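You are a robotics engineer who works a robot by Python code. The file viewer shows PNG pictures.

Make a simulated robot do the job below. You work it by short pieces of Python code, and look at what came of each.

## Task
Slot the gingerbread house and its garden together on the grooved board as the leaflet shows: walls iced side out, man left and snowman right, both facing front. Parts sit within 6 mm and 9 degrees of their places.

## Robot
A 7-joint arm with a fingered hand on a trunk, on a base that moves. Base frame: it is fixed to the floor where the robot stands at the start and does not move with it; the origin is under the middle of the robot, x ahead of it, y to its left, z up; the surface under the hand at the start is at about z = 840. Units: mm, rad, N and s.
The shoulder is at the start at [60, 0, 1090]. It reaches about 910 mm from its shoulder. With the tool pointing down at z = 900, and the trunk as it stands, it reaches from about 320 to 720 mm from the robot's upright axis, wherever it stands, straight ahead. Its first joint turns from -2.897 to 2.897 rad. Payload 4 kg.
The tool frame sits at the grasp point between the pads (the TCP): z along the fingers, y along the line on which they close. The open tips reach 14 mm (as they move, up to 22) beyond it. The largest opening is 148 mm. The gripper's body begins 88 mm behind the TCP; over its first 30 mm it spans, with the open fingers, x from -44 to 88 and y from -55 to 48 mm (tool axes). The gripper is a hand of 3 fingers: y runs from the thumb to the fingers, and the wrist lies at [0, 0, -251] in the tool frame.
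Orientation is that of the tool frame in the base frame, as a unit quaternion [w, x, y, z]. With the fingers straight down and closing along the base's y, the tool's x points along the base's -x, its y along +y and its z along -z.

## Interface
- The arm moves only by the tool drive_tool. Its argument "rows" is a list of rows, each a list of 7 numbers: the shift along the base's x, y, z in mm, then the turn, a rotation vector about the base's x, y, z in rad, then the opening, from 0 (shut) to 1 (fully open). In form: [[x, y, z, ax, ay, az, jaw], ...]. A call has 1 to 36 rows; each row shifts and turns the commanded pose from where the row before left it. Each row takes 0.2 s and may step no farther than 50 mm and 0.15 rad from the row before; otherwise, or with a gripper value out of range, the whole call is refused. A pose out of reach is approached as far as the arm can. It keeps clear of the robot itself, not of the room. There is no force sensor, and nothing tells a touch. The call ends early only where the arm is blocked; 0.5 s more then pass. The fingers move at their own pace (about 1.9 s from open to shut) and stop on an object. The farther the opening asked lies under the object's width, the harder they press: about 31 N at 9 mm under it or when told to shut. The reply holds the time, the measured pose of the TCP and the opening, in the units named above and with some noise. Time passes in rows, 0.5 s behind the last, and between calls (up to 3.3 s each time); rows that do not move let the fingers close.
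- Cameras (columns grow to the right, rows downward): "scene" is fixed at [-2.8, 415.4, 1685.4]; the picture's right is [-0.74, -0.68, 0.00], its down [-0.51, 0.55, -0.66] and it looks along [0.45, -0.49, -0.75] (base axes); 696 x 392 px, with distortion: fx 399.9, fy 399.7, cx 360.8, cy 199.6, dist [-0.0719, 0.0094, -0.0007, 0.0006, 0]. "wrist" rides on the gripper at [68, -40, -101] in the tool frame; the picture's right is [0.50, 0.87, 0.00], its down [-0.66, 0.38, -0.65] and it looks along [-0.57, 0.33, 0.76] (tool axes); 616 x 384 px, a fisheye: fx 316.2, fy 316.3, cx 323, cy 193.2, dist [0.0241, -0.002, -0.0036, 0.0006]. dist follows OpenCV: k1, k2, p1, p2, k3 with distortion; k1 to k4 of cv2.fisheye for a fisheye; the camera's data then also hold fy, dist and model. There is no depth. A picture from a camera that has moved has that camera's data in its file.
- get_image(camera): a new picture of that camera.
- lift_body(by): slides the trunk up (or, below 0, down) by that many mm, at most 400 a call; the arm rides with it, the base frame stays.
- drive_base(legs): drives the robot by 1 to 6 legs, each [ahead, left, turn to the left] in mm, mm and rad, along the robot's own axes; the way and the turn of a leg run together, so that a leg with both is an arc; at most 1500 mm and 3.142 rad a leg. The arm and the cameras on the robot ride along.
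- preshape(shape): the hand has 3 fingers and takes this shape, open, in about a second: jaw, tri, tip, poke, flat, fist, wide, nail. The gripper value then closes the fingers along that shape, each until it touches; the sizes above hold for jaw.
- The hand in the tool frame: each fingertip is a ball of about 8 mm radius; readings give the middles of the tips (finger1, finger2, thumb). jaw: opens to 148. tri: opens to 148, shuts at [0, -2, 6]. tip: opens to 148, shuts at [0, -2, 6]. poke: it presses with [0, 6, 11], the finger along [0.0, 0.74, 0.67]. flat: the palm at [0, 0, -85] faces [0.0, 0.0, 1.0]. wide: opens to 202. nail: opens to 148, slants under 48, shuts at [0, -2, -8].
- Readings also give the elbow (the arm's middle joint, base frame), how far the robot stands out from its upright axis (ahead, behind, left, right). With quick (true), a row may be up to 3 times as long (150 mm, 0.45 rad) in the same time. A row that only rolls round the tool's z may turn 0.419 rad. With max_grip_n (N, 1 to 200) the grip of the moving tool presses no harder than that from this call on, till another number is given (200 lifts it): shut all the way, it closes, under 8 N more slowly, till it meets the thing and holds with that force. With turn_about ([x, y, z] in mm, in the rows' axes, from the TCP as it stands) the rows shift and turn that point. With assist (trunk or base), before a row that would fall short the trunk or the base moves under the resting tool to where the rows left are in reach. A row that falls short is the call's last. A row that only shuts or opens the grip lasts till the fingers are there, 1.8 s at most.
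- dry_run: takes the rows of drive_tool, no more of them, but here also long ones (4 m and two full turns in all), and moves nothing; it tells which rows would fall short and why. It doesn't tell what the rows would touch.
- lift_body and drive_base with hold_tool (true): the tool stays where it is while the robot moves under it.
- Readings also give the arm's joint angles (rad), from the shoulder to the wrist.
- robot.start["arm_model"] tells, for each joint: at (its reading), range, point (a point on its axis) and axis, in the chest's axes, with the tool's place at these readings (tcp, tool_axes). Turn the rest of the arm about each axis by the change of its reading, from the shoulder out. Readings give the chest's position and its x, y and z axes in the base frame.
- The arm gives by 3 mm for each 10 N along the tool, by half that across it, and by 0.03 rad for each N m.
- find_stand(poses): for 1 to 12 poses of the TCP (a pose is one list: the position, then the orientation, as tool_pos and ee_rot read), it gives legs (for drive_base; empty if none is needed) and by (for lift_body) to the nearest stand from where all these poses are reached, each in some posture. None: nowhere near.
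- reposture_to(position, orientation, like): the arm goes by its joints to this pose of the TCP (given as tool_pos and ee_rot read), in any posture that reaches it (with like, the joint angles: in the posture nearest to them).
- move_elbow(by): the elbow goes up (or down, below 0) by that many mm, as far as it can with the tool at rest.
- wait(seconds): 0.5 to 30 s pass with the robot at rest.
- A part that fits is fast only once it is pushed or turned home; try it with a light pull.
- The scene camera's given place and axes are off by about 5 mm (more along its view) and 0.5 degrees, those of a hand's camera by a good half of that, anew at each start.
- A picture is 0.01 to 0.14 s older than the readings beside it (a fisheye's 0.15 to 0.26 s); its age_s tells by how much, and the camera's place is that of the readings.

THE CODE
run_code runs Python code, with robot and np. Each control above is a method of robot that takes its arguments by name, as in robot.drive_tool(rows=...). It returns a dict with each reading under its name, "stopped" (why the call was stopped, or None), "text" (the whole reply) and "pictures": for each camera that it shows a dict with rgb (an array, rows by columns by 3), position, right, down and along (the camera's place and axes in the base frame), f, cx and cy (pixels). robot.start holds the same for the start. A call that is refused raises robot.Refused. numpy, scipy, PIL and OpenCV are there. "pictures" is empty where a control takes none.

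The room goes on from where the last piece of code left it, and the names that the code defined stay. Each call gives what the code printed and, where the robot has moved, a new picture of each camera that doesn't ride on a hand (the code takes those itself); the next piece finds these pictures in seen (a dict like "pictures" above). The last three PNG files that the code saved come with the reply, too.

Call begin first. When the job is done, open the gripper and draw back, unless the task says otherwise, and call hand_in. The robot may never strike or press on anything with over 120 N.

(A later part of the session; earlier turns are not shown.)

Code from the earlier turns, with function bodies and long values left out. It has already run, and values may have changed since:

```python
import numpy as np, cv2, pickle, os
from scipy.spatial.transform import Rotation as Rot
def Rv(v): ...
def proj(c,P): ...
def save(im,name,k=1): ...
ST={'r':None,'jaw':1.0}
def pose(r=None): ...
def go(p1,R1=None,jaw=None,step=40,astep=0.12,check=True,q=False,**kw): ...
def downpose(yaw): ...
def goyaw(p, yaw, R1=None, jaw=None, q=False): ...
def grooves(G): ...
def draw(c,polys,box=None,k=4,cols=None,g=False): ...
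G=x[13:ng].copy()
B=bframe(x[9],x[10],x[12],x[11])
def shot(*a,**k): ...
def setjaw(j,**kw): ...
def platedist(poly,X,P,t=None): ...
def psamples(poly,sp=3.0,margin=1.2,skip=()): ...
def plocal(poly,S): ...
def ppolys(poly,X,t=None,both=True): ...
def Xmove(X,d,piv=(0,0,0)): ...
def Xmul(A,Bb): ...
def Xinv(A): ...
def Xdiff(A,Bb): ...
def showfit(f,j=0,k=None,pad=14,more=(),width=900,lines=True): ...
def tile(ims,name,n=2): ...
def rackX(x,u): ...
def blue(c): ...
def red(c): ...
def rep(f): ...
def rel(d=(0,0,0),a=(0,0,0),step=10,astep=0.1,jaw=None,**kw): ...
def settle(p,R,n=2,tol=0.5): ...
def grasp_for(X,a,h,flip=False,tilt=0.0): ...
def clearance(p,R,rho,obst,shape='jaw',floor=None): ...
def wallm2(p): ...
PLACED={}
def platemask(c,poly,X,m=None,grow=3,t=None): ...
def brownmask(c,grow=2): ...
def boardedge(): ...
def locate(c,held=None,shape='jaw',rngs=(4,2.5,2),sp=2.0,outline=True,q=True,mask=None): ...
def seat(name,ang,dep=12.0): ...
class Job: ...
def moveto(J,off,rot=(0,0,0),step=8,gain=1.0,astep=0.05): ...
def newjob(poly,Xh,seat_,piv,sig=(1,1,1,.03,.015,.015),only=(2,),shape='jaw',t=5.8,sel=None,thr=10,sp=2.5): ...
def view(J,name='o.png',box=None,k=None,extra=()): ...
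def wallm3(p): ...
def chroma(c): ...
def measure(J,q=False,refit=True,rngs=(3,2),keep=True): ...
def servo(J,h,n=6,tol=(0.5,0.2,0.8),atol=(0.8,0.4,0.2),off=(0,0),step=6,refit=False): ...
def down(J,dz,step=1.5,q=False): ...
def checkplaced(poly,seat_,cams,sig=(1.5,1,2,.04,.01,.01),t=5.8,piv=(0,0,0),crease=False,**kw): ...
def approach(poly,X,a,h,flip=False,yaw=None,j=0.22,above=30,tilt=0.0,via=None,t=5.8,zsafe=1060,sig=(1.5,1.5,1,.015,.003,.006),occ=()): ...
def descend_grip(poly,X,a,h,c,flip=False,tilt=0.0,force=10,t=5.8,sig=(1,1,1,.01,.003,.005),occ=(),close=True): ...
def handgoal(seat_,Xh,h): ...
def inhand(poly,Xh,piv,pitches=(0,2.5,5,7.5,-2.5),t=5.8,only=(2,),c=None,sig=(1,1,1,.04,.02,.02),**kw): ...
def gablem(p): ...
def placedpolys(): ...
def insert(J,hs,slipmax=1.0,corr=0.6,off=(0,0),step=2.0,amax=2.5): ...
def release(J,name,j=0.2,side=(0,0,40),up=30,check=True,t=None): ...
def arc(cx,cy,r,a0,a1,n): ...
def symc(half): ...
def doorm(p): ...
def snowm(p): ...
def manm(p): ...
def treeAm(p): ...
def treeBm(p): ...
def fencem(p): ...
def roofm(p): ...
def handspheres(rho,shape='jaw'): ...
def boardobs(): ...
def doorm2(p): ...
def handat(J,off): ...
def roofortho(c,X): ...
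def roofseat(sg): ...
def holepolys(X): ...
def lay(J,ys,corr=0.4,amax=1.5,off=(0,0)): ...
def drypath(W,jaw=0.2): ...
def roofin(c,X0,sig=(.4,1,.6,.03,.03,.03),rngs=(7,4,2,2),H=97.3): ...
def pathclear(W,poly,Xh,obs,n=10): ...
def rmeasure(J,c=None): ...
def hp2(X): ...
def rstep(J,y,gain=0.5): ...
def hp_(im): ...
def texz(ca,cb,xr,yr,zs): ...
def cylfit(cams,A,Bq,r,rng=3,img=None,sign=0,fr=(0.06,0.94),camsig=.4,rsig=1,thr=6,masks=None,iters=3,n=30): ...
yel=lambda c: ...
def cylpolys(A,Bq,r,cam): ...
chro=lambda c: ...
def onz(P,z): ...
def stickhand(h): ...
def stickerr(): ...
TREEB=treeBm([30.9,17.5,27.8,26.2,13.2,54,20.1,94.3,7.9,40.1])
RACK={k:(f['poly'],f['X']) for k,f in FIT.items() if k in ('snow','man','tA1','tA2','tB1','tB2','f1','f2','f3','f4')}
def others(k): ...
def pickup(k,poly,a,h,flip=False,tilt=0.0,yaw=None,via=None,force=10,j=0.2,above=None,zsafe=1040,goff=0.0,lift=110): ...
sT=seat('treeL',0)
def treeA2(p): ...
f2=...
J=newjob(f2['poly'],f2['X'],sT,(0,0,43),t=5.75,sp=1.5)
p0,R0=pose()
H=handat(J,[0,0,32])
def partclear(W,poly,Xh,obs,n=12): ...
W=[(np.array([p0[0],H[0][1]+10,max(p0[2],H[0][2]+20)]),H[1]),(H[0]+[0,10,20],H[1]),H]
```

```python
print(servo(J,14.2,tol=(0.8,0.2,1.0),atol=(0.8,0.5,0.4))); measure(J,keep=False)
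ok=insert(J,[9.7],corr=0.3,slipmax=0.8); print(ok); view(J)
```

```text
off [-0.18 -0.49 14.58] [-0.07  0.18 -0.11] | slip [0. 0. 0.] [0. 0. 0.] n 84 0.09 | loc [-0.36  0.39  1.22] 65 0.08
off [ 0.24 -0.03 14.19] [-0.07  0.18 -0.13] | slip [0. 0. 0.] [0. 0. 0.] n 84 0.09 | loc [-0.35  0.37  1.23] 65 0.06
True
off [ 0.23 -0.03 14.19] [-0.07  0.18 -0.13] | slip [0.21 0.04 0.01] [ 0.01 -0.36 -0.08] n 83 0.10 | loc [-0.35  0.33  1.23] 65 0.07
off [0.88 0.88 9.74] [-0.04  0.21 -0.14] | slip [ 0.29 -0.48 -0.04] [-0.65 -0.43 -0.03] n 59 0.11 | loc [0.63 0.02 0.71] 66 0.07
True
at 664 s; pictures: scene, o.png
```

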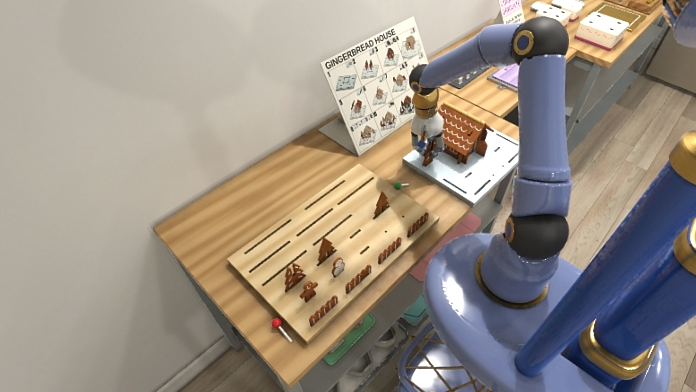

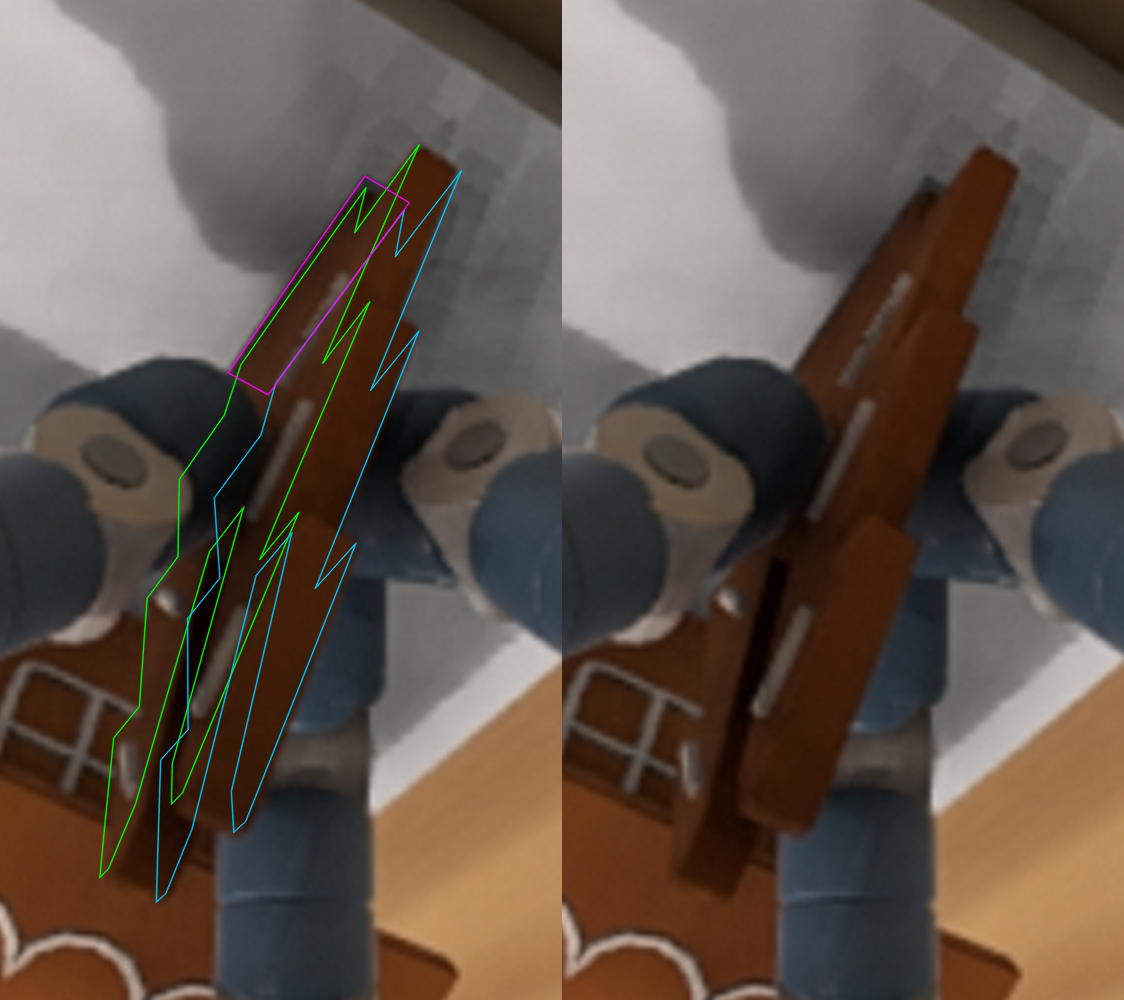

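```python
ok=insert(J,[6.5],corr=0.8,slipmax=0.8); print(ok)
if ok: ok=insert(J,[3.5,1.2,0],corr=0.4,slipmax=0.8); print(ok)
view(J)
```

```text
off [-0.68  0.23  6.26] [-0.06  0.19 -0.13] | slip [ 0.36 -0.01  0.26] [-0.11 -0.67 -0.11] n 65 0.14 | loc [-0.63  0.14  0.06] 66 0.07
True
off [-0.52  0.33  3.71] [-0.06  0.18 -0.12] | slip [0.26 0.03 0.36] [-0.08 -0.63  0.03] n 68 0.12 | loc [-0.16  0.55  0.29] 67 0.11
off [-0.09  0.1   0.99] [-0.08  0.21 -0.14] | slip [-0.41 -0.4   0.4 ] [-0.35 -0.19 -0.27] n 62 0.13 | loc [-0.18  0.54  0.17] 66 0.07
off [-0.71 -0.39  0.54] [-0.03  0.17 -0.1 ] | slip [-0.27 -0.2   0.03] [-0.13 -0.15 -0.19] n 59 0.07 | loc [0.09 0.49 0.1 ] 68 0.07
True
at 669 s; pictures: scene, o.png
```

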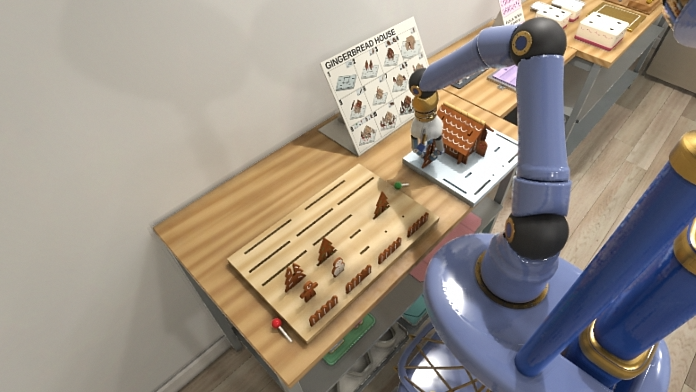

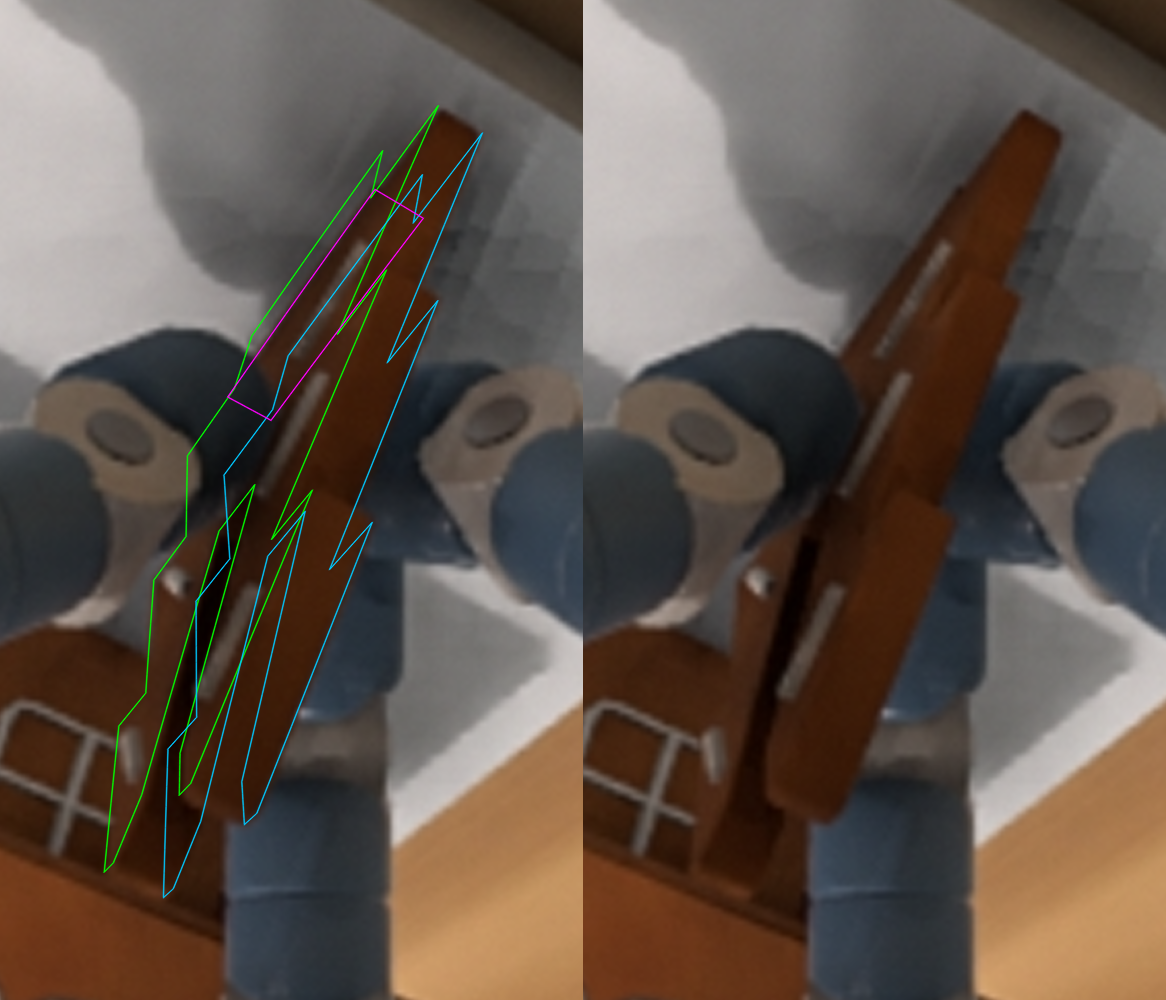

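```python
insert(J,[-0.3],corr=0.5,slipmax=1.5)
f=release(J,'treeL',j=0.18,side=(-25,25,30),up=60)
tile([showfit(f,1,width=700),showfit(f,2,width=700)],'o.png')
```

```text
off [-0.64 -0.28  0.43] [-0.04  0.16 -0.12] | slip [-0.3  -0.26  0.06] [-0.19 -0.11 -0.22] n 60 0.10 | loc [0.14 0.44 0.08] 68 0.07
stands at [-0.34 -0.22  0.39] [ 0.13 -0.32  0.01] n [33, 68, 49] med 0.08 board shift [ 0.13 -0.66 -0.25]
at 677 s; pictures: scene, o.png
```

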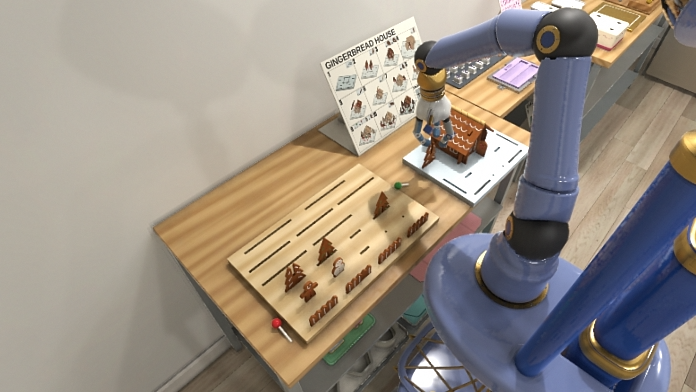

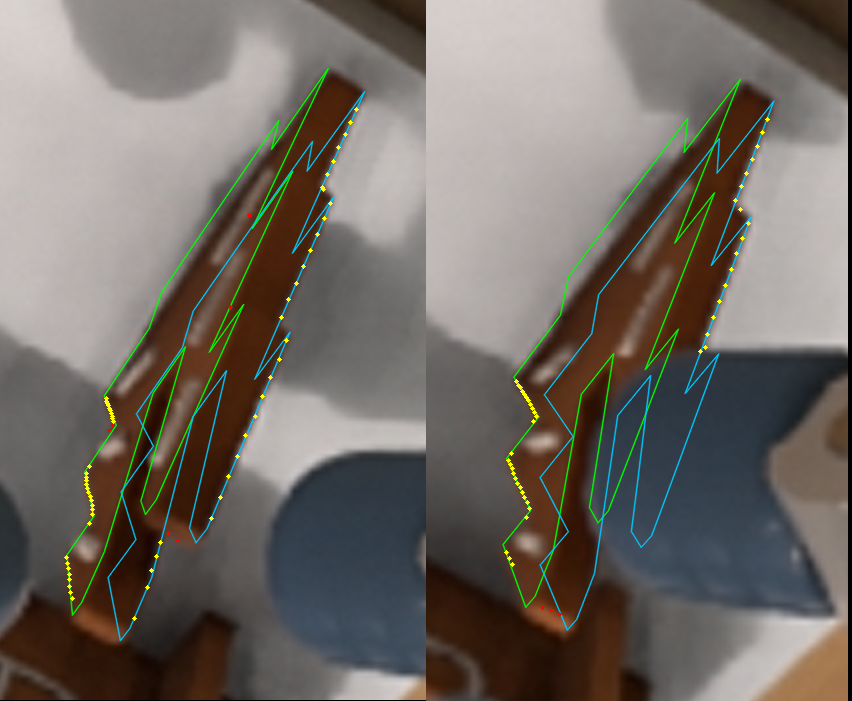

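```python
TREEA2=f2['poly']
print({k:v[1][0].round(1).tolist() for k,v in RACK.items()})
X=RACK['tA2'][1]
for tilt in (0,5,10,15):
    pg,Rg=grasp_for(X,0,43,True,np.radians(tilt))
    Xh=Xmul(Xinv((pg,Rg)),X)
    print(tilt,'rack',clearance(pg,Rg,22,others('tA2')))
    for pt in (0,5):
        Xh2=Xmove(Xh,[0,0,0,np.radians(pt)*np.sign(Xh[1][1,1]),0,0],piv=(0,0,43))
        H=handgoal(seat('treeR',0),Xh2,0); print('   seat',H[0],clearance(H[0],H[1],21.5,boardobs()))
pg,Rg=grasp_for(X,0,43,True,np.radians(10)); Xh=Xmul(Xinv((pg,Rg)),X); Xh2=Xmove(Xh,[0,0,0,np.radians(5)*np.sign(Xh[1][1,1]),0,0],piv=(0,0,43)); H=handgoal(seat('treeR',0),Xh2,0)
print(Xdiff(Xmul(Xinv(grasp_for(X,0,43,False,np.radians(-10))),X),f2['X']))
p0,R0=pose()
W=[(np.r_[p0[:2],1040],R0),(np.array([430,-100,1040.]),downpose(0)),(np.r_[pg[:2],1030],Rg),(pg,Rg),(np.r_[pg[:2],1040],Rg),(np.array([430,0,1060.]),downpose(0)),(np.array([430,-200,1080.]),downpose(-np.pi/2)),(np.array([430,-400,1100.]),downpose(-np.pi)),(np.r_[H[0][:2],1100],H[1]),H]
drypath(W,0.2)
```

```text
{'snow': [374.2, 85.3, 847.4], 'man': [377.2, 175.5, 847.4], 'tA2': [428.7, 174.1, 847.4], 'tB1': [420.8, -126.3, 847.4], 'tB2': [426.4, 74.0, 847.4], 'f1': [316.2, -148.1, 847.4], 'f2': [319.4, -38.0, 847.4], 'f3': [322.4, 71.8, 847.4], 'f4': [325.0, 181.8, 847.4]}
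0 rack {'man': 22.4, 'snow': 36.5, 'tB2': 43.9, 'f4': 72.0, 'f3': 77.7}
   seat [ 426.43 -610.7   896.4 ] {'roofR': -1.2, 'wallR': 19.1, 'front': 26.9, 'back': 48.9, 'door': 66.9}
   seat [ 425.92 -610.69  896.06] {'roofR': -2.4, 'wallR': 18.7, 'front': 22.6, 'back': 49.0, 'door': 63.5}
5 rack {'man': 22.0, 'snow': 31.5, 'tB2': 39.3, 'f4': 71.9, 'f3': 74.6}
   seat [ 426.41 -611.23  896.38] {'roofR': 2.7, 'wallR': 24.0, 'front': 30.1, 'back': 51.1, 'door': 71.4}
   seat [ 425.9  -611.21  896.04] {'roofR': 1.7, 'wallR': 23.4, 'front': 25.7, 'back': 51.2, 'door': 67.8}
10 rack {'man': 21.7, 'snow': 26.8, 'tB2': 35.0, 'f4': 71.3, 'f3': 71.7}
   seat [ 426.39 -611.75  896.31] {'roofR': 6.6, 'wallR': 29.3, 'front': 33.7, 'back': 52.3, 'door': 76.0}
   seat [ 425.89 -611.73  895.97] {'roofR': 5.6, 'wallR': 28.5, 'front': 29.3, 'back': 52.4, 'door': 72.4}
15 rack {'man': 21.0, 'snow': 22.6, 'tB2': 31.1, 'f3': 69.1, 'f4': 70.8}
   seat [ 426.37 -612.26  896.2 ] {'roofR': 10.1, 'wallR': 34.8, 'front': 37.7, 'back': 52.4, 'door': 80.8}
   seat [ 425.88 -612.24  895.86] {'roofR': 9.4, 'front': 33.3, 'wallR': 33.9, 'back': 52.4, 'door': 77.1}
(array([0.22, 4.24, 0.19]), array([ 5.  , -0.84,  0.16]))
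rows [1, 4, 7, 8, 9, 12, 15, 18, 21, 23]
would fall short: row 21 (row 21: the arm is stretched; short by 13.0 mm and 0.087 rad; another posture of the arm reaches the last pose; with assist the robot looks for a place from which the rows are in reach)
at 677 s; pictures: scene
```

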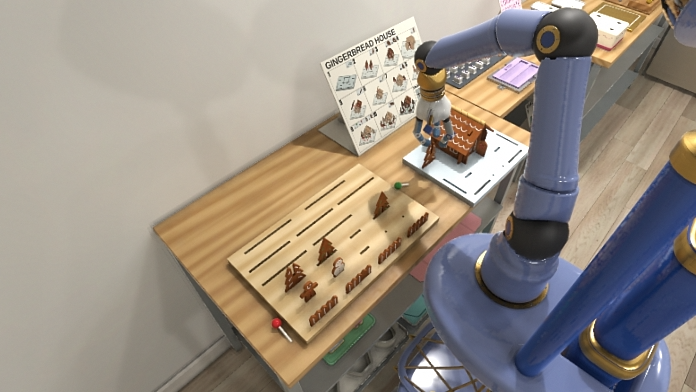

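```python
base=[(np.r_[p0[:2],1040],R0),(np.array([430,-100,1040.]),downpose(0)),(np.r_[pg[:2],1030],Rg),(pg,Rg),(np.r_[pg[:2],1040],Rg),(np.array([430,0,1060.]),downpose(0)),(np.array([400,-200,1060.]),downpose(-np.pi/2))]
for z in (1050,1020,990):
    W=base+[(np.array([330,-400,1050.]),downpose(-np.pi)),(np.array([320,-600,z]),downpose(-4.3)),(np.r_[H[0][0]-40,H[0][1]-15,z-20],H[1]),(H[0]+[0,-10,40],H[1]),H]
    drypath(W,0.2)
r=ST['r']; print([k for k in r.keys()]); print(r['joints'] if 'joints' in r else '')
print([(j.get('range'),j.get('at')) for j in robot.start['arm_model']['joints']] if isinstance(robot.start['arm_model'],dict) and 'joints' in robot.start['arm_model'] else robot.start['arm_model'])
```

```text
rows [1, 4, 7, 8, 9, 12, 15, 18, 20, 21, 22, 23]
every row is in reach
rows [1, 4, 7, 8, 9, 12, 15, 18, 20, 21, 22, 23]
every row is in reach
rows [1, 4, 7, 8, 9, 12, 15, 18, 20, 21, 22, 23]
every row is in reach
['stopped', 'text', 'clock', 'tool_pos', 'ee_rot', 'grip_width', 'shape', 'fingertips', 'joint angles', 'elbow', 'trunk travel left (down, up)', 'robot x, y, heading', 'stands out', 'chest position', 'chest axes', 'pictures']

{'at': [-0.80704, -0.33301, -1.34513, 1.73137, -0.32533, 1.49173, -2.06944], 'range': [[-2.86234, 2.86234], [-1.46608, 2.05949], [-2.56563, 2.56563], [0.03491, 2.56563], [-2.86234, 2.86234], [-2.00713, 2.00713], [-3.00197, 3.00197]], 'point': [[60.0, 0.0, -161.7], [60.0, 0.0, 0.2], [37.2, -23.8, 95.6], [15.0, -98.5, 321.0], [102.4, -159.4, 347.3], [294.9, -264.3, 329.9], [294.9, -264.3, 259.9]], 'axis': [[0.0, 0.0, -1.0], [-0.7222, 0.6917, 0.0], [-0.2261, -0.2361, 0.9451], [0.4755, 0.82, 0.3186], [0.8754, -0.4769, -0.079], [0.4784, 0.8781, 0.0], [0.0001, 0.0, -1.0]], 'slides': [False, False, False, False, False, False, False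], 'tcp': [294.9, -264.3, 79.2], 'tool_axes': [[-1.0, 0.0002, -0.0001], [0.0002, 1.0, 0.0], [0.0001, 0.0, -1.0]]}
at 677 s; pictures: scene
```

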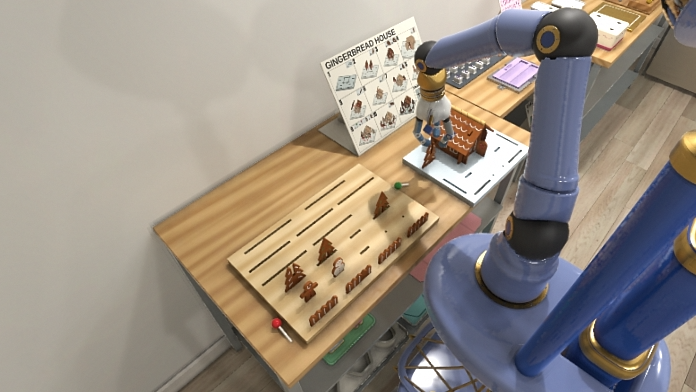

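```python
Xh,c,c2=pickup('tA2',TREEA2,0,43,flip=True,tilt=np.radians(11),yaw=np.pi/2,via=[([430,-100,1040],0)],force=10,j=0.2)
print(ST['r']['joint angles'])
tile([c['rgb'],c2['rgb'],shot()['rgb']],'o.png',n=3)
```

```text
d [-0.22 -0.42 -0.05] [ 0.09  0.   -0.06] sd [0.34 0.21 0.47] [0.15 0.13 0.18] par [] [0.] t 5.75 n [70] med 0.09
grip point off [ 1.69  0.21 -0.44] n [42] 0.12
grip point off [ 0.06 -0.43  0.61] n [42] 0.16
grip 6.0 [[5.8, 4.6, 5.5], [-6.9, 5.1, 5.2], [-0.5, -12.2, 6.2]]
[0.265, 0.724, 1.316, 1.724, -0.663, 1.105, -1.916]
at 697 s; pictures: scene, o.png
```

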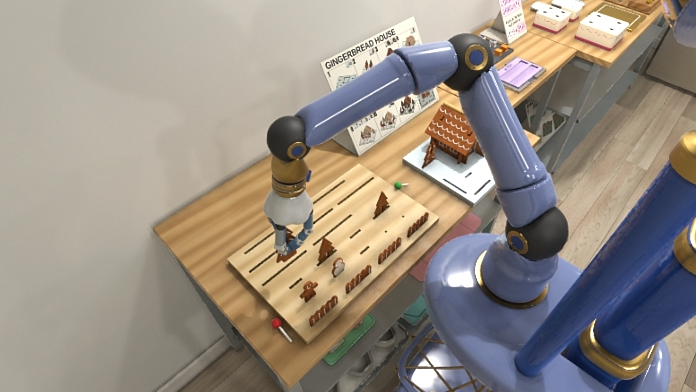

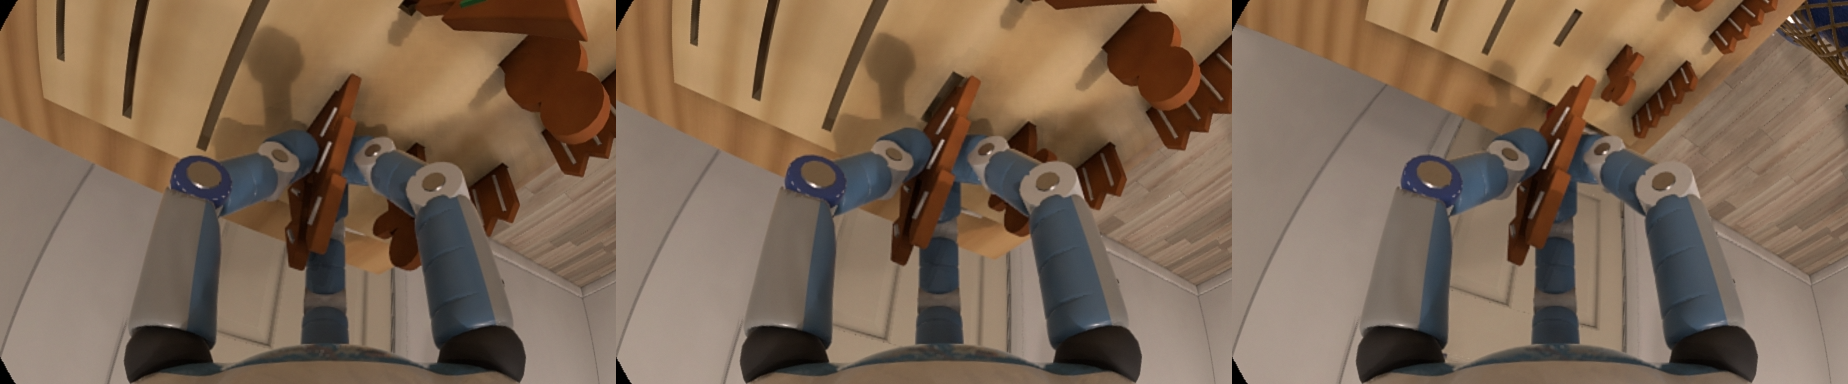

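```python
Xh5=Xmove(Xh,[0,0,0,np.radians(5)*np.sign(Xh[1][1,1]),0,0],piv=(0,0,43)); sR=seat('treeR',0); H=handgoal(sR,Xh5,0)
W=[(np.array([430,0,1060.]),downpose(0)),(np.array([400,-200,1060.]),downpose(-np.pi/2)),(np.array([330,-400,1050.]),downpose(-np.pi)),(np.array([320,-600,1030]),downpose(-4.3)),(np.array([350,-615,950]),H[1])]
print(partclear(W,TREEA2,Xh5,boardobs()))
if drypath(W,0):
    for (p,R),y in zip(W,[0,-np.pi/2,-np.pi,-4.3,-1.5*np.pi]): goyaw(p,y,R,q=True)
    print(ST['r']['joint angles'])
    f=inhand(TREEA2,Xh,(0,0,43),t=5.75,sp=1.5); tile([showfit(f,0,width=900)],'o.png',1)
```

```text
(np.float64(2.7), 37.2)
rows [3, 6, 9, 11, 12]
every row is in reach
[1.155, 0.84, 0.117, 1.134, 0.086, 1.293, 2.082]
in hand (array([-0.67, -2.78,  0.57]), array([-3.83,  0.86,  0.03])) good 74 of [94] 0.15 sd [0.22 0.08 0.21] [0.07 0.26 0.09]
at 710 s; pictures: scene, o.png
```

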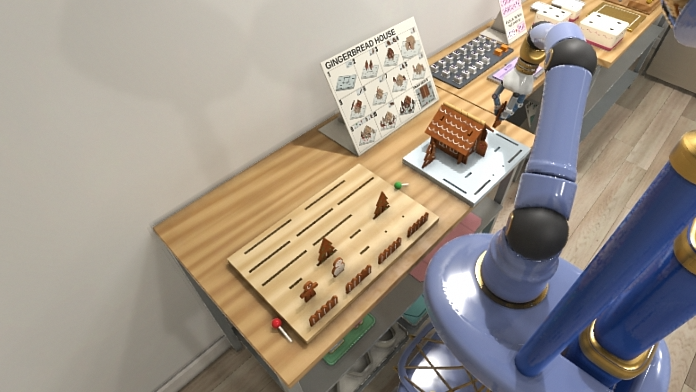

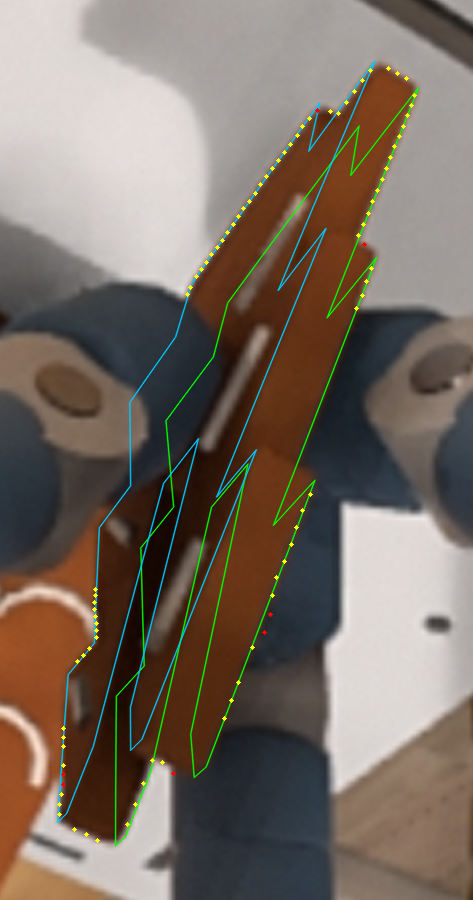

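```python
sc=robot.get_image(camera='scene')['pictures']['scene']
J=newjob(TREEA2,f['X'],sR,(0,0,43),t=5.75,sp=1.5)
H=handat(J,[0,0,32]); W2=[(H[0]+[-20,-10,10],H[1]),H]
pc=partclear(W2,J.poly,J.Xh,boardobs()); print(pc)
# where was the near pass?
q=np.vstack([np.array([[a,0,h] for a,h in TREEA2]),plocal(TREEA2,psamples(TREEA2,4))[0]])
for (pa,Ra),(pb,Rb) in zip(W[:-1],W[1:]):
    a=Rot.from_matrix(Rb@Ra.T).as_rotvec(); best=(1e9,)
    for t in np.linspace(0,1,40):
        Xw=Xmul((pa+(pb-pa)*t,Rv(a*t)@Ra),J.Xh); P=Xw[0]+q@Xw[1].T
        for k,(pp,XX) in boardobs().items():
            d=platedist(pp,XX,P).min()-3
            if d<best[0]: best=(round(d,1),k,round(t,2))
    print(best)
if min(pc)>8 and drypath(W2,0):
    for p,R in W2: go(p,R,step=12,q=True)
    measure(J); view(J); save(J.c['rgb'],'o2.png')
```

```text
(np.float64(12.0), 22.7)
(np.float64(157.0), 'treeL', np.float64(1.0))
(np.float64(64.8), 'front', np.float64(1.0))
(np.float64(2.2), 'stick', np.float64(0.41))
(np.float64(13.0), 'roofR', np.float64(0.92))
rows [1, 2]
every row is in reach
off [ 0.22 -0.   32.87] [-0.23  0.63 -0.68] | slip [-0.1   0.   -0.14] [-0.1   0.24 -0.16] n 70 0.13 | loc [-0.05 -0.15  0.86] 43 0.08
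at 713 s; pictures: scene, o.png, o2.png
```

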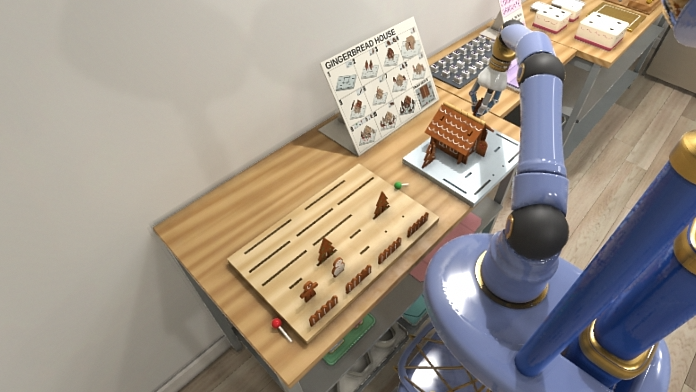

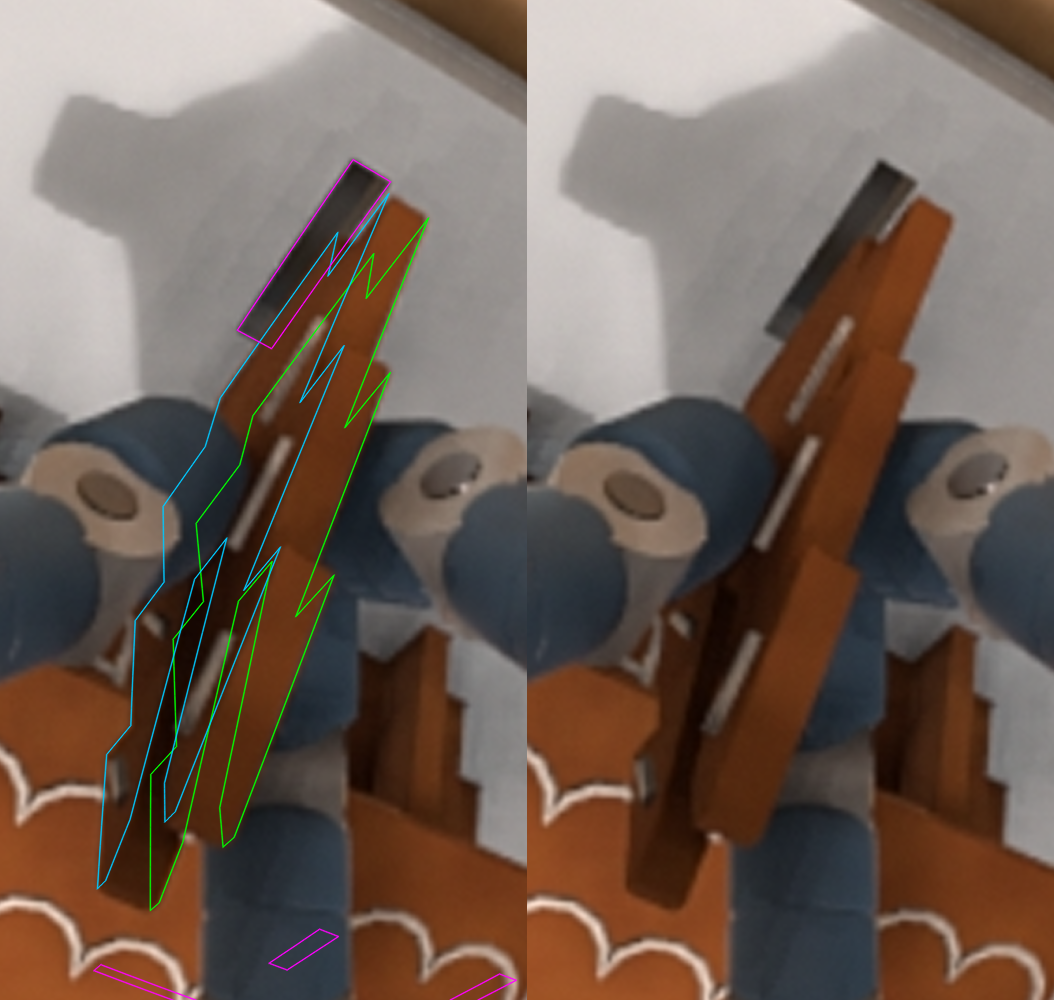

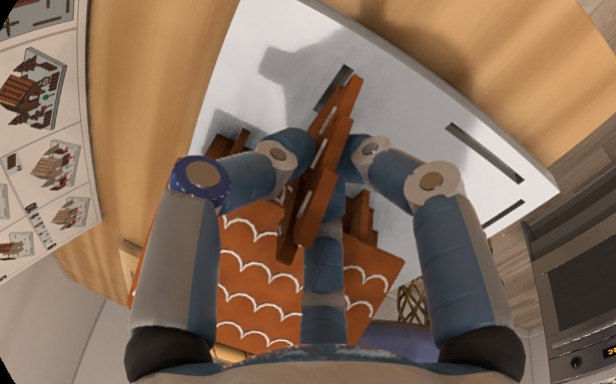

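```python
J.img=chroma
moveto(J,[0,0,18]); measure(J)
print(servo(J,14.2,tol=(0.8,0.2,1.0),atol=(0.8,0.5,0.4))); measure(J,keep=False)
if abs(J.e[0][1])<0.3 and abs(J.e[0][0])<0.9:
    ok=insert(J,[9.7],corr=0.3,slipmax=0.8); print(ok)
view(J)
```

```text
off [-0.29  0.4  16.81] [-0.1   0.01  0.12] | slip [-0.37 -0.09 -0.36] [ 0.03  0.32 -0.03] n 77 0.11 | loc [1.16 0.24 0.29] 36 0.07
off [-0.18  0.47 14.71] [-0.06  0.02  0.12] | slip [0. 0. 0.] [0. 0. 0.] n 77 0.11 | loc [ 0.57  0.25 -0.55] 36 0.07
off [-0.19  0.47 14.7 ] [-0.06  0.02  0.12] | slip [0. 0. 0.] [0. 0. 0.] n 77 0.11 | loc [ 0.58  0.26 -0.57] 36 0.06
off [ 0.1  -0.7  13.75] [-0.1   0.01  0.16] | slip [0. 0. 0.] [0. 0. 0.] n 77 0.11 | loc [ 0.55  0.5  -0.67] 36 0.06
off [ 0.16 -0.7  13.75] [-0.1   0.    0.13] | slip [0. 0. 0.] [0. 0. 0.] n 77 0.11 | loc [ 0.51  0.45 -0.71] 37 0.09
off [-0.49  0.12 14.31] [-0.14  0.02  0.14] | slip [0. 0. 0.] [0. 0. 0.] n 77 0.11 | loc [0.37 0.51 0.25] 37 0.06
True
off [-0.5   0.13 14.3 ] [-0.14  0.02  0.14] | slip [0.01 0.03 0.11] [-0.01  0.08 -0.02] n 81 0.14 | loc [0.37 0.52 0.24] 37 0.07
off [-0.22  0.36 10.24] [-0.14  0.04  0.16] | slip [-0.05 -0.15  0.13] [-0.12  0.18  0.23] n 56 0.08 | loc [-0.36  0.3  -0.95] 34 0.06
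True
at 722 s; pictures: scene, o.png
```

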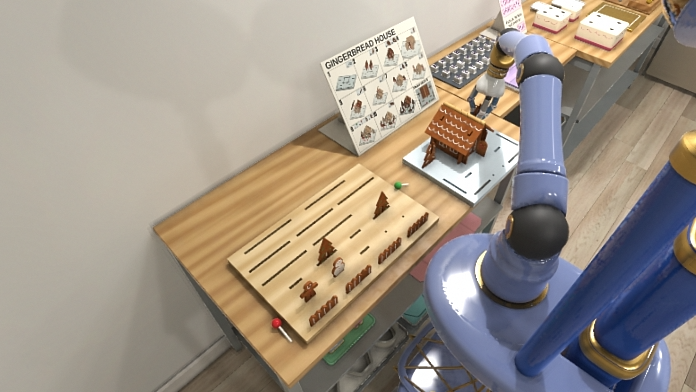

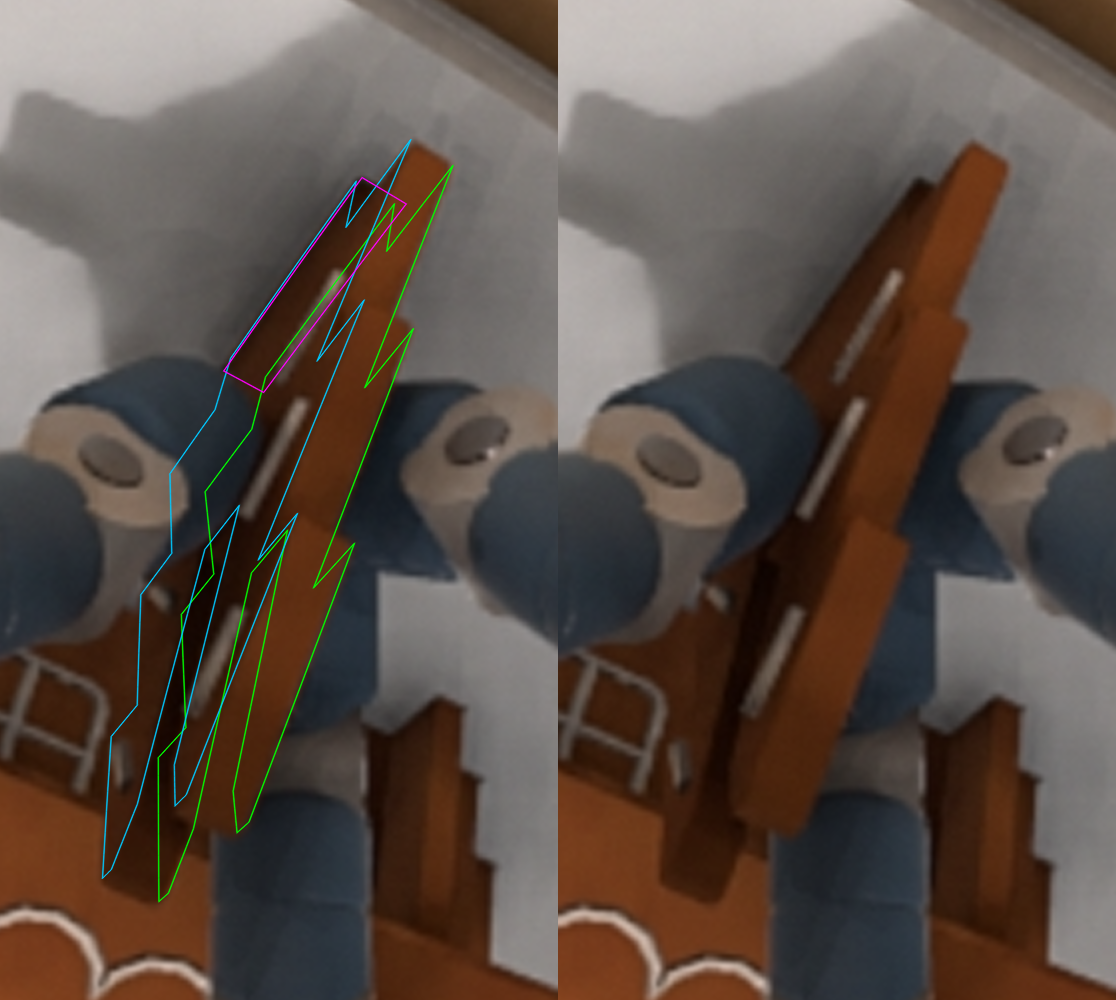

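```python
ok=insert(J,[6.5,3.5,1.2,0],corr=0.4,slipmax=0.8); print(ok)
if ok:
    f=release(J,'treeR',j=0.18,side=(-20,-15,30),up=60)
    tile([showfit(f,1,width=700),showfit(f,2,width=700)],'o.png')
else: view(J)
```

```text
off [ 0.42 -0.02  5.95] [-0.13  0.02  0.13] | slip [ 0.09 -0.1   0.42] [-0.14  0.19  0.24] n 59 0.12 | loc [0.91 0.11 0.09] 33 0.04
off [0.54 0.16 3.79] [-0.13  0.05  0.16] | slip [-0.1  -0.21  0.16] [-0.17  0.35  0.33] n 60 0.11 | loc [ 0.97 -0.31  0.05] 34 0.06
off [0.66 0.41 1.02] [-0.16  0.02  0.13] | slip [0.28 0.14 0.22] [0.03 0.13 0.02] n 50 0.08 | loc [ 0.15 -0.1   0.79] 31 0.04
off [ 0.06 -0.2  -0.38] [-0.18  0.02  0.14] | slip [0.32 0.19 0.35] [ 0.04  0.07 -0.03] n 52 0.07 | loc [ 0.79 -0.13 -0.26] 31 0.05
True
stands at [-0.12 -0.36  0.17] [-0.2   0.41  0.05] n [28, 71, 88] med 0.11 board shift [-0.99 -0.33 -0.01]
at 734 s; pictures: scene, o.png
```

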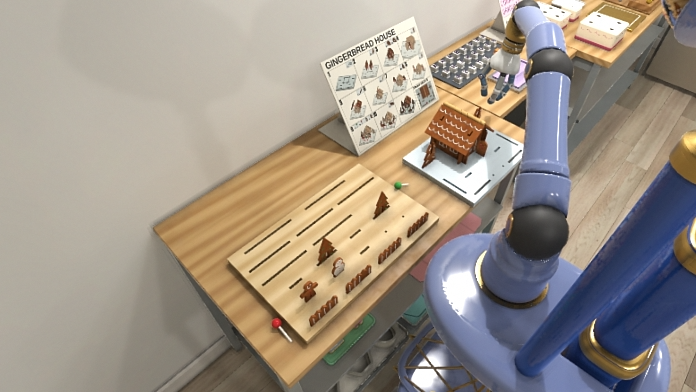

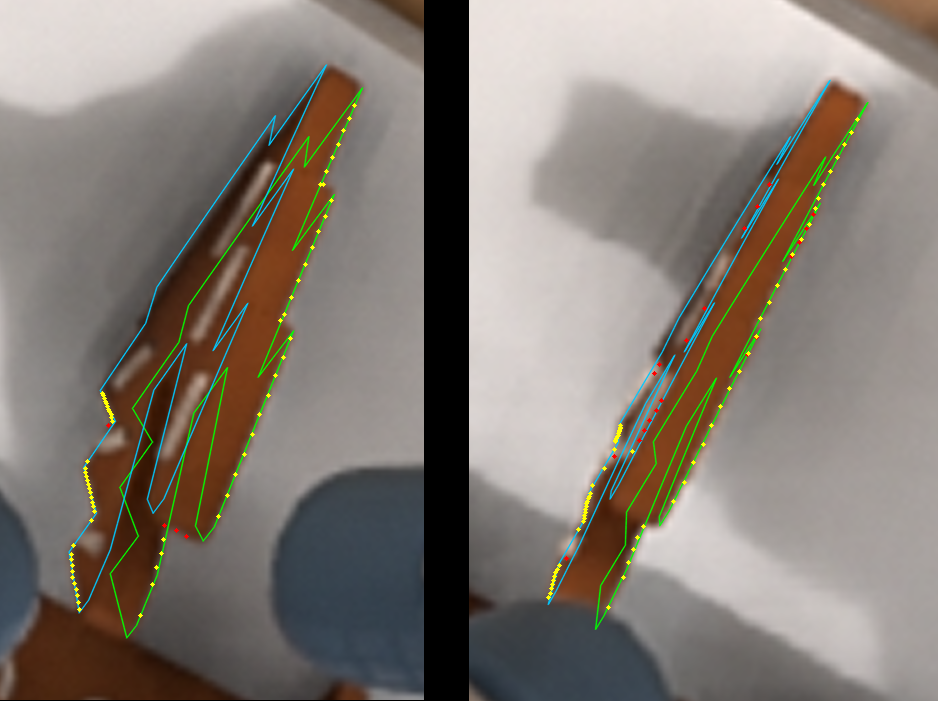

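```python
def pclear(W,held=None,obs=None,rho=14,shape='jaw',n=25,floor=None):
    obs=obs or {**boardobs(),**RACK}; p0,R0=pose(); m=(1e9,); mh=(1e9,)
    if held is not None:
        poly,Xh=held; q=np.vstack([np.array([[a,0,h] for a,h in poly]),plocal(poly,psamples(poly,4))[0]])
    for i,(p1,R1) in enumerate(W):
        a=Rot.from_matrix(R1@R0.T).as_rotvec(); p1=np.array(p1,float)
        for t in np.linspace(0,1,n)[1:]:
            Hh=(p0+(p1-p0)*t,Rv(a*t)@R0)
            if held is not None:
                Xw=Xmul(Hh,Xh); P=Xw[0]+q@Xw[1].T
                for k,(pp,XX) in obs.items():
                    d=platedist(pp,XX,P).min()-3
                    if d<m[0]: m=(round(float(d),1),k,i,round(float(t),2))
            k,d=next(iter(clearance(Hh[0],Hh[1],rho,obs,shape=shape,floor=floor).items()))
            if d<mh[0]: mh=(d,k,i,round(float(t),2))
        p0,R0=p1,R1
    print('part',m,'hand',mh); return min(m[0],mh[0])
def route(Wy,held=None,need=10,shape='jaw',obs=None,rho=None):
    """Wy: (p,yaw[,R])"""
    W=[(np.array(w[0],float),w[2] if len(w)>2 else downpose(w[1])) for w in Wy]
    rho=rho or 8+74*ST['jaw']+(6 if held is not None else 0)
    if pclear(W,held,obs,rho=rho,shape=shape)<need: raise RuntimeError('too close')
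    if not drypath(W,ST['jaw']): raise RuntimeError('reach')
    for (p,R),w in zip(W,Wy): goyaw(p,w[1],R,q=True)
p0,R0=pose(); print(p0)
route([([340,-620,1030],-4.3),([300,-560,1050],-np.pi)])
setjaw(0.8); ca=shot()
route([([290,-580,1030],-1.6),([330,-600,1020],-0.5)]); cb=shot()
route([([300,-520,1050],-0.5)]); cc_=shot()
route([([330,-370,1020],-0.5)]); cd=shot()
tile([cv2.resize(x['rgb'],None,fx=1.5,fy=1.5,interpolation=cv2.INTER_CUBIC) for x in (ca,cb,cc_,cd)],'o.png')
```

```text
[ 406.  -627.8  987. ]
part (1000000000.0,) hand (40.2, 'treeR', 0, 0.04)
rows [1, 3]
every row is in reach
part (1000000000.0,) hand (43.7, 'stick', 1, 0.08)
rows [3, 5]
every row is in reach
part (1000000000.0,) hand (51.4, 'stick', 0, 1.0)
rows [1]
every row is in reach
part (1000000000.0,) hand (36.8, 'stick', 0, 0.29)
rows [1]
every row is in reach
at 748 s; pictures: scene, o.png
```

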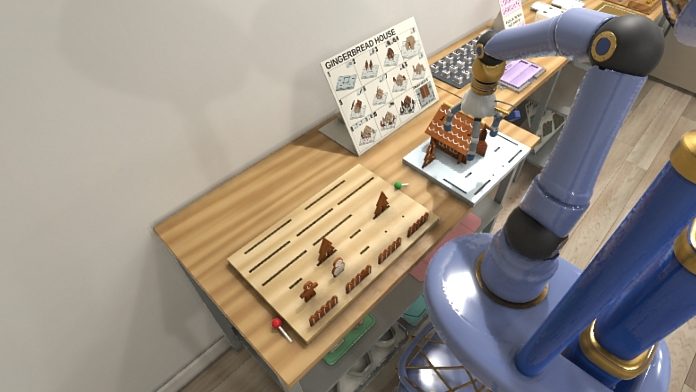

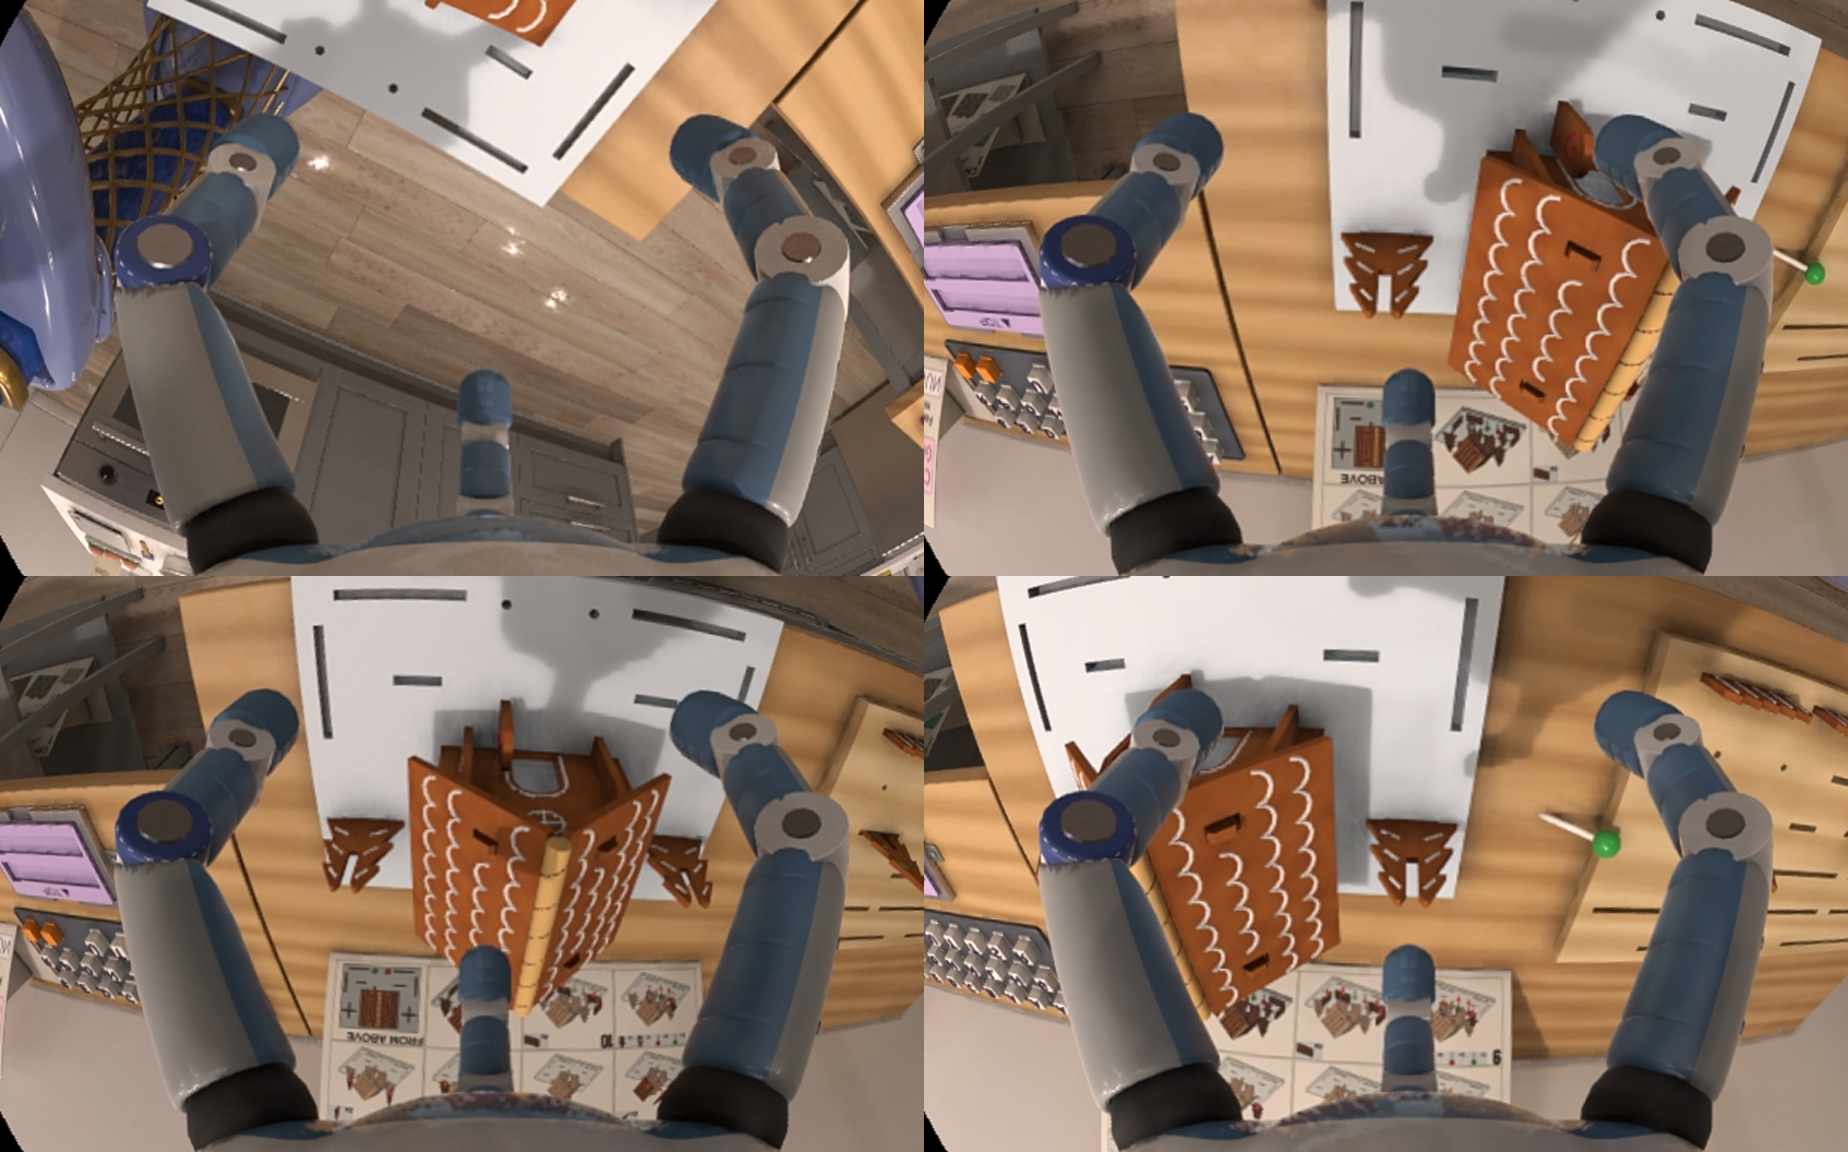

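```python
cs=[locate(c,q=False) for c in (ca,cb,cc_,cd)]
ims=[]
for c in cs[1:]:
    pl=[]
    for k in ('roofR','roofL','stick','treeL','treeR','door'):
        p,X=PLACED[k]; pl+=ppolys(p,Xmul(B,X),5.75)
    ims.append(draw(c,pl,(180,20,500,320),2.8,cols=[(0,255,0)]*len(pl)))
tile(ims[:2],'o.png'); 
for k,(p,X) in PLACED.items(): print(k,X[0].round(1),np.degrees(Rot.from_matrix(X[1]).as_rotvec()).round(1))
print(PLACED['stick'][0]); print(TREEB.round(1).tolist())
im=[]
for c,k in ((cs[1],'treeR'),(cs[3],'treeL')):
    p,X=PLACED[k]; pl=ppolys(p,Xmul(B,X),5.75); uv=proj(c,np.vstack(pl)); box=(int(uv[:,0].min()-6),int(uv[:,1].min()-6),int(uv[:,0].max()+6),int(uv[:,1].max()+6))
    im+=[draw(c,pl,box,11,cols=[(0,255,0),(0,200,255)])]
tile(im,'o2.png')
```

```text
loc [ 1.68 -0.33  0.16] [-0.01 -0.01 -0.05] n 93 med 0.07 sd [0.31 0.35 0.31]
loc [-0.46  0.39 -0.17] [-0.02  0.01 -0.04] n 108 med 0.08 sd [0.27 0.27 0.22]
loc [-0.17 -0.86 -0.42] [-0.02  0.01 -0.04] n 96 med 0.08 sd [0.27 0.33 0.18]
loc [-0.67  0.36  0.54] [-0.01  0.   -0.03] n 95 med 0.10 sd [0.26 0.27 0.21]
wallR [ 44.8  44.8 -12.7] [ 0.1  0.1 89.9]
wallL [-44.7  45.6 -12.7] [  0.1   0.1 -90.3]
door [ 21.6 -28.5 -11.7] [ 0.1  0.1 90.1]
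front [  0.4  -4.2 -12. ] [ 0.  -0.1  0. ]
back [  0.4  95.7 -12. ] [ -0.   -0.3 179.7]
roofR [77.3 46.2 56.5] [-37.5 -37.5  84.2]
roofL [-75.6  45.2  57.2] [-37.4  37.5 -84.2]
stick [  0.5  45.6 126.8] [ 0.  0. 90.]
treeL [-122.1   60.1  -11.6] [ 0.1 -0.3  0. ]
treeR [121.6  60.  -11.8] [-0.2  0.4  0. ]
[[-71.   -5.5]
 [ 71.   -5.5]
 [ 71.    5.5]
 [-71.    5.5]]
[[4.0, 40.1], [4.0, 5.7], [6.8, 0.0], [30.9, 0.0], [17.5, 27.8], [26.2, 27.8], [13.2, 54.0], [20.1, 54.0], [0.0, 94.3], [-20.1, 54.0], [-13.2, 54.0], [-26.2, 27.8], [-17.5, 27.8], [-30.9, 0.0], [-6.8, 0.0], [-4.0, 5.7], [-4.0, 40.1]]
at 748 s; pictures: o.png, o2.png
```

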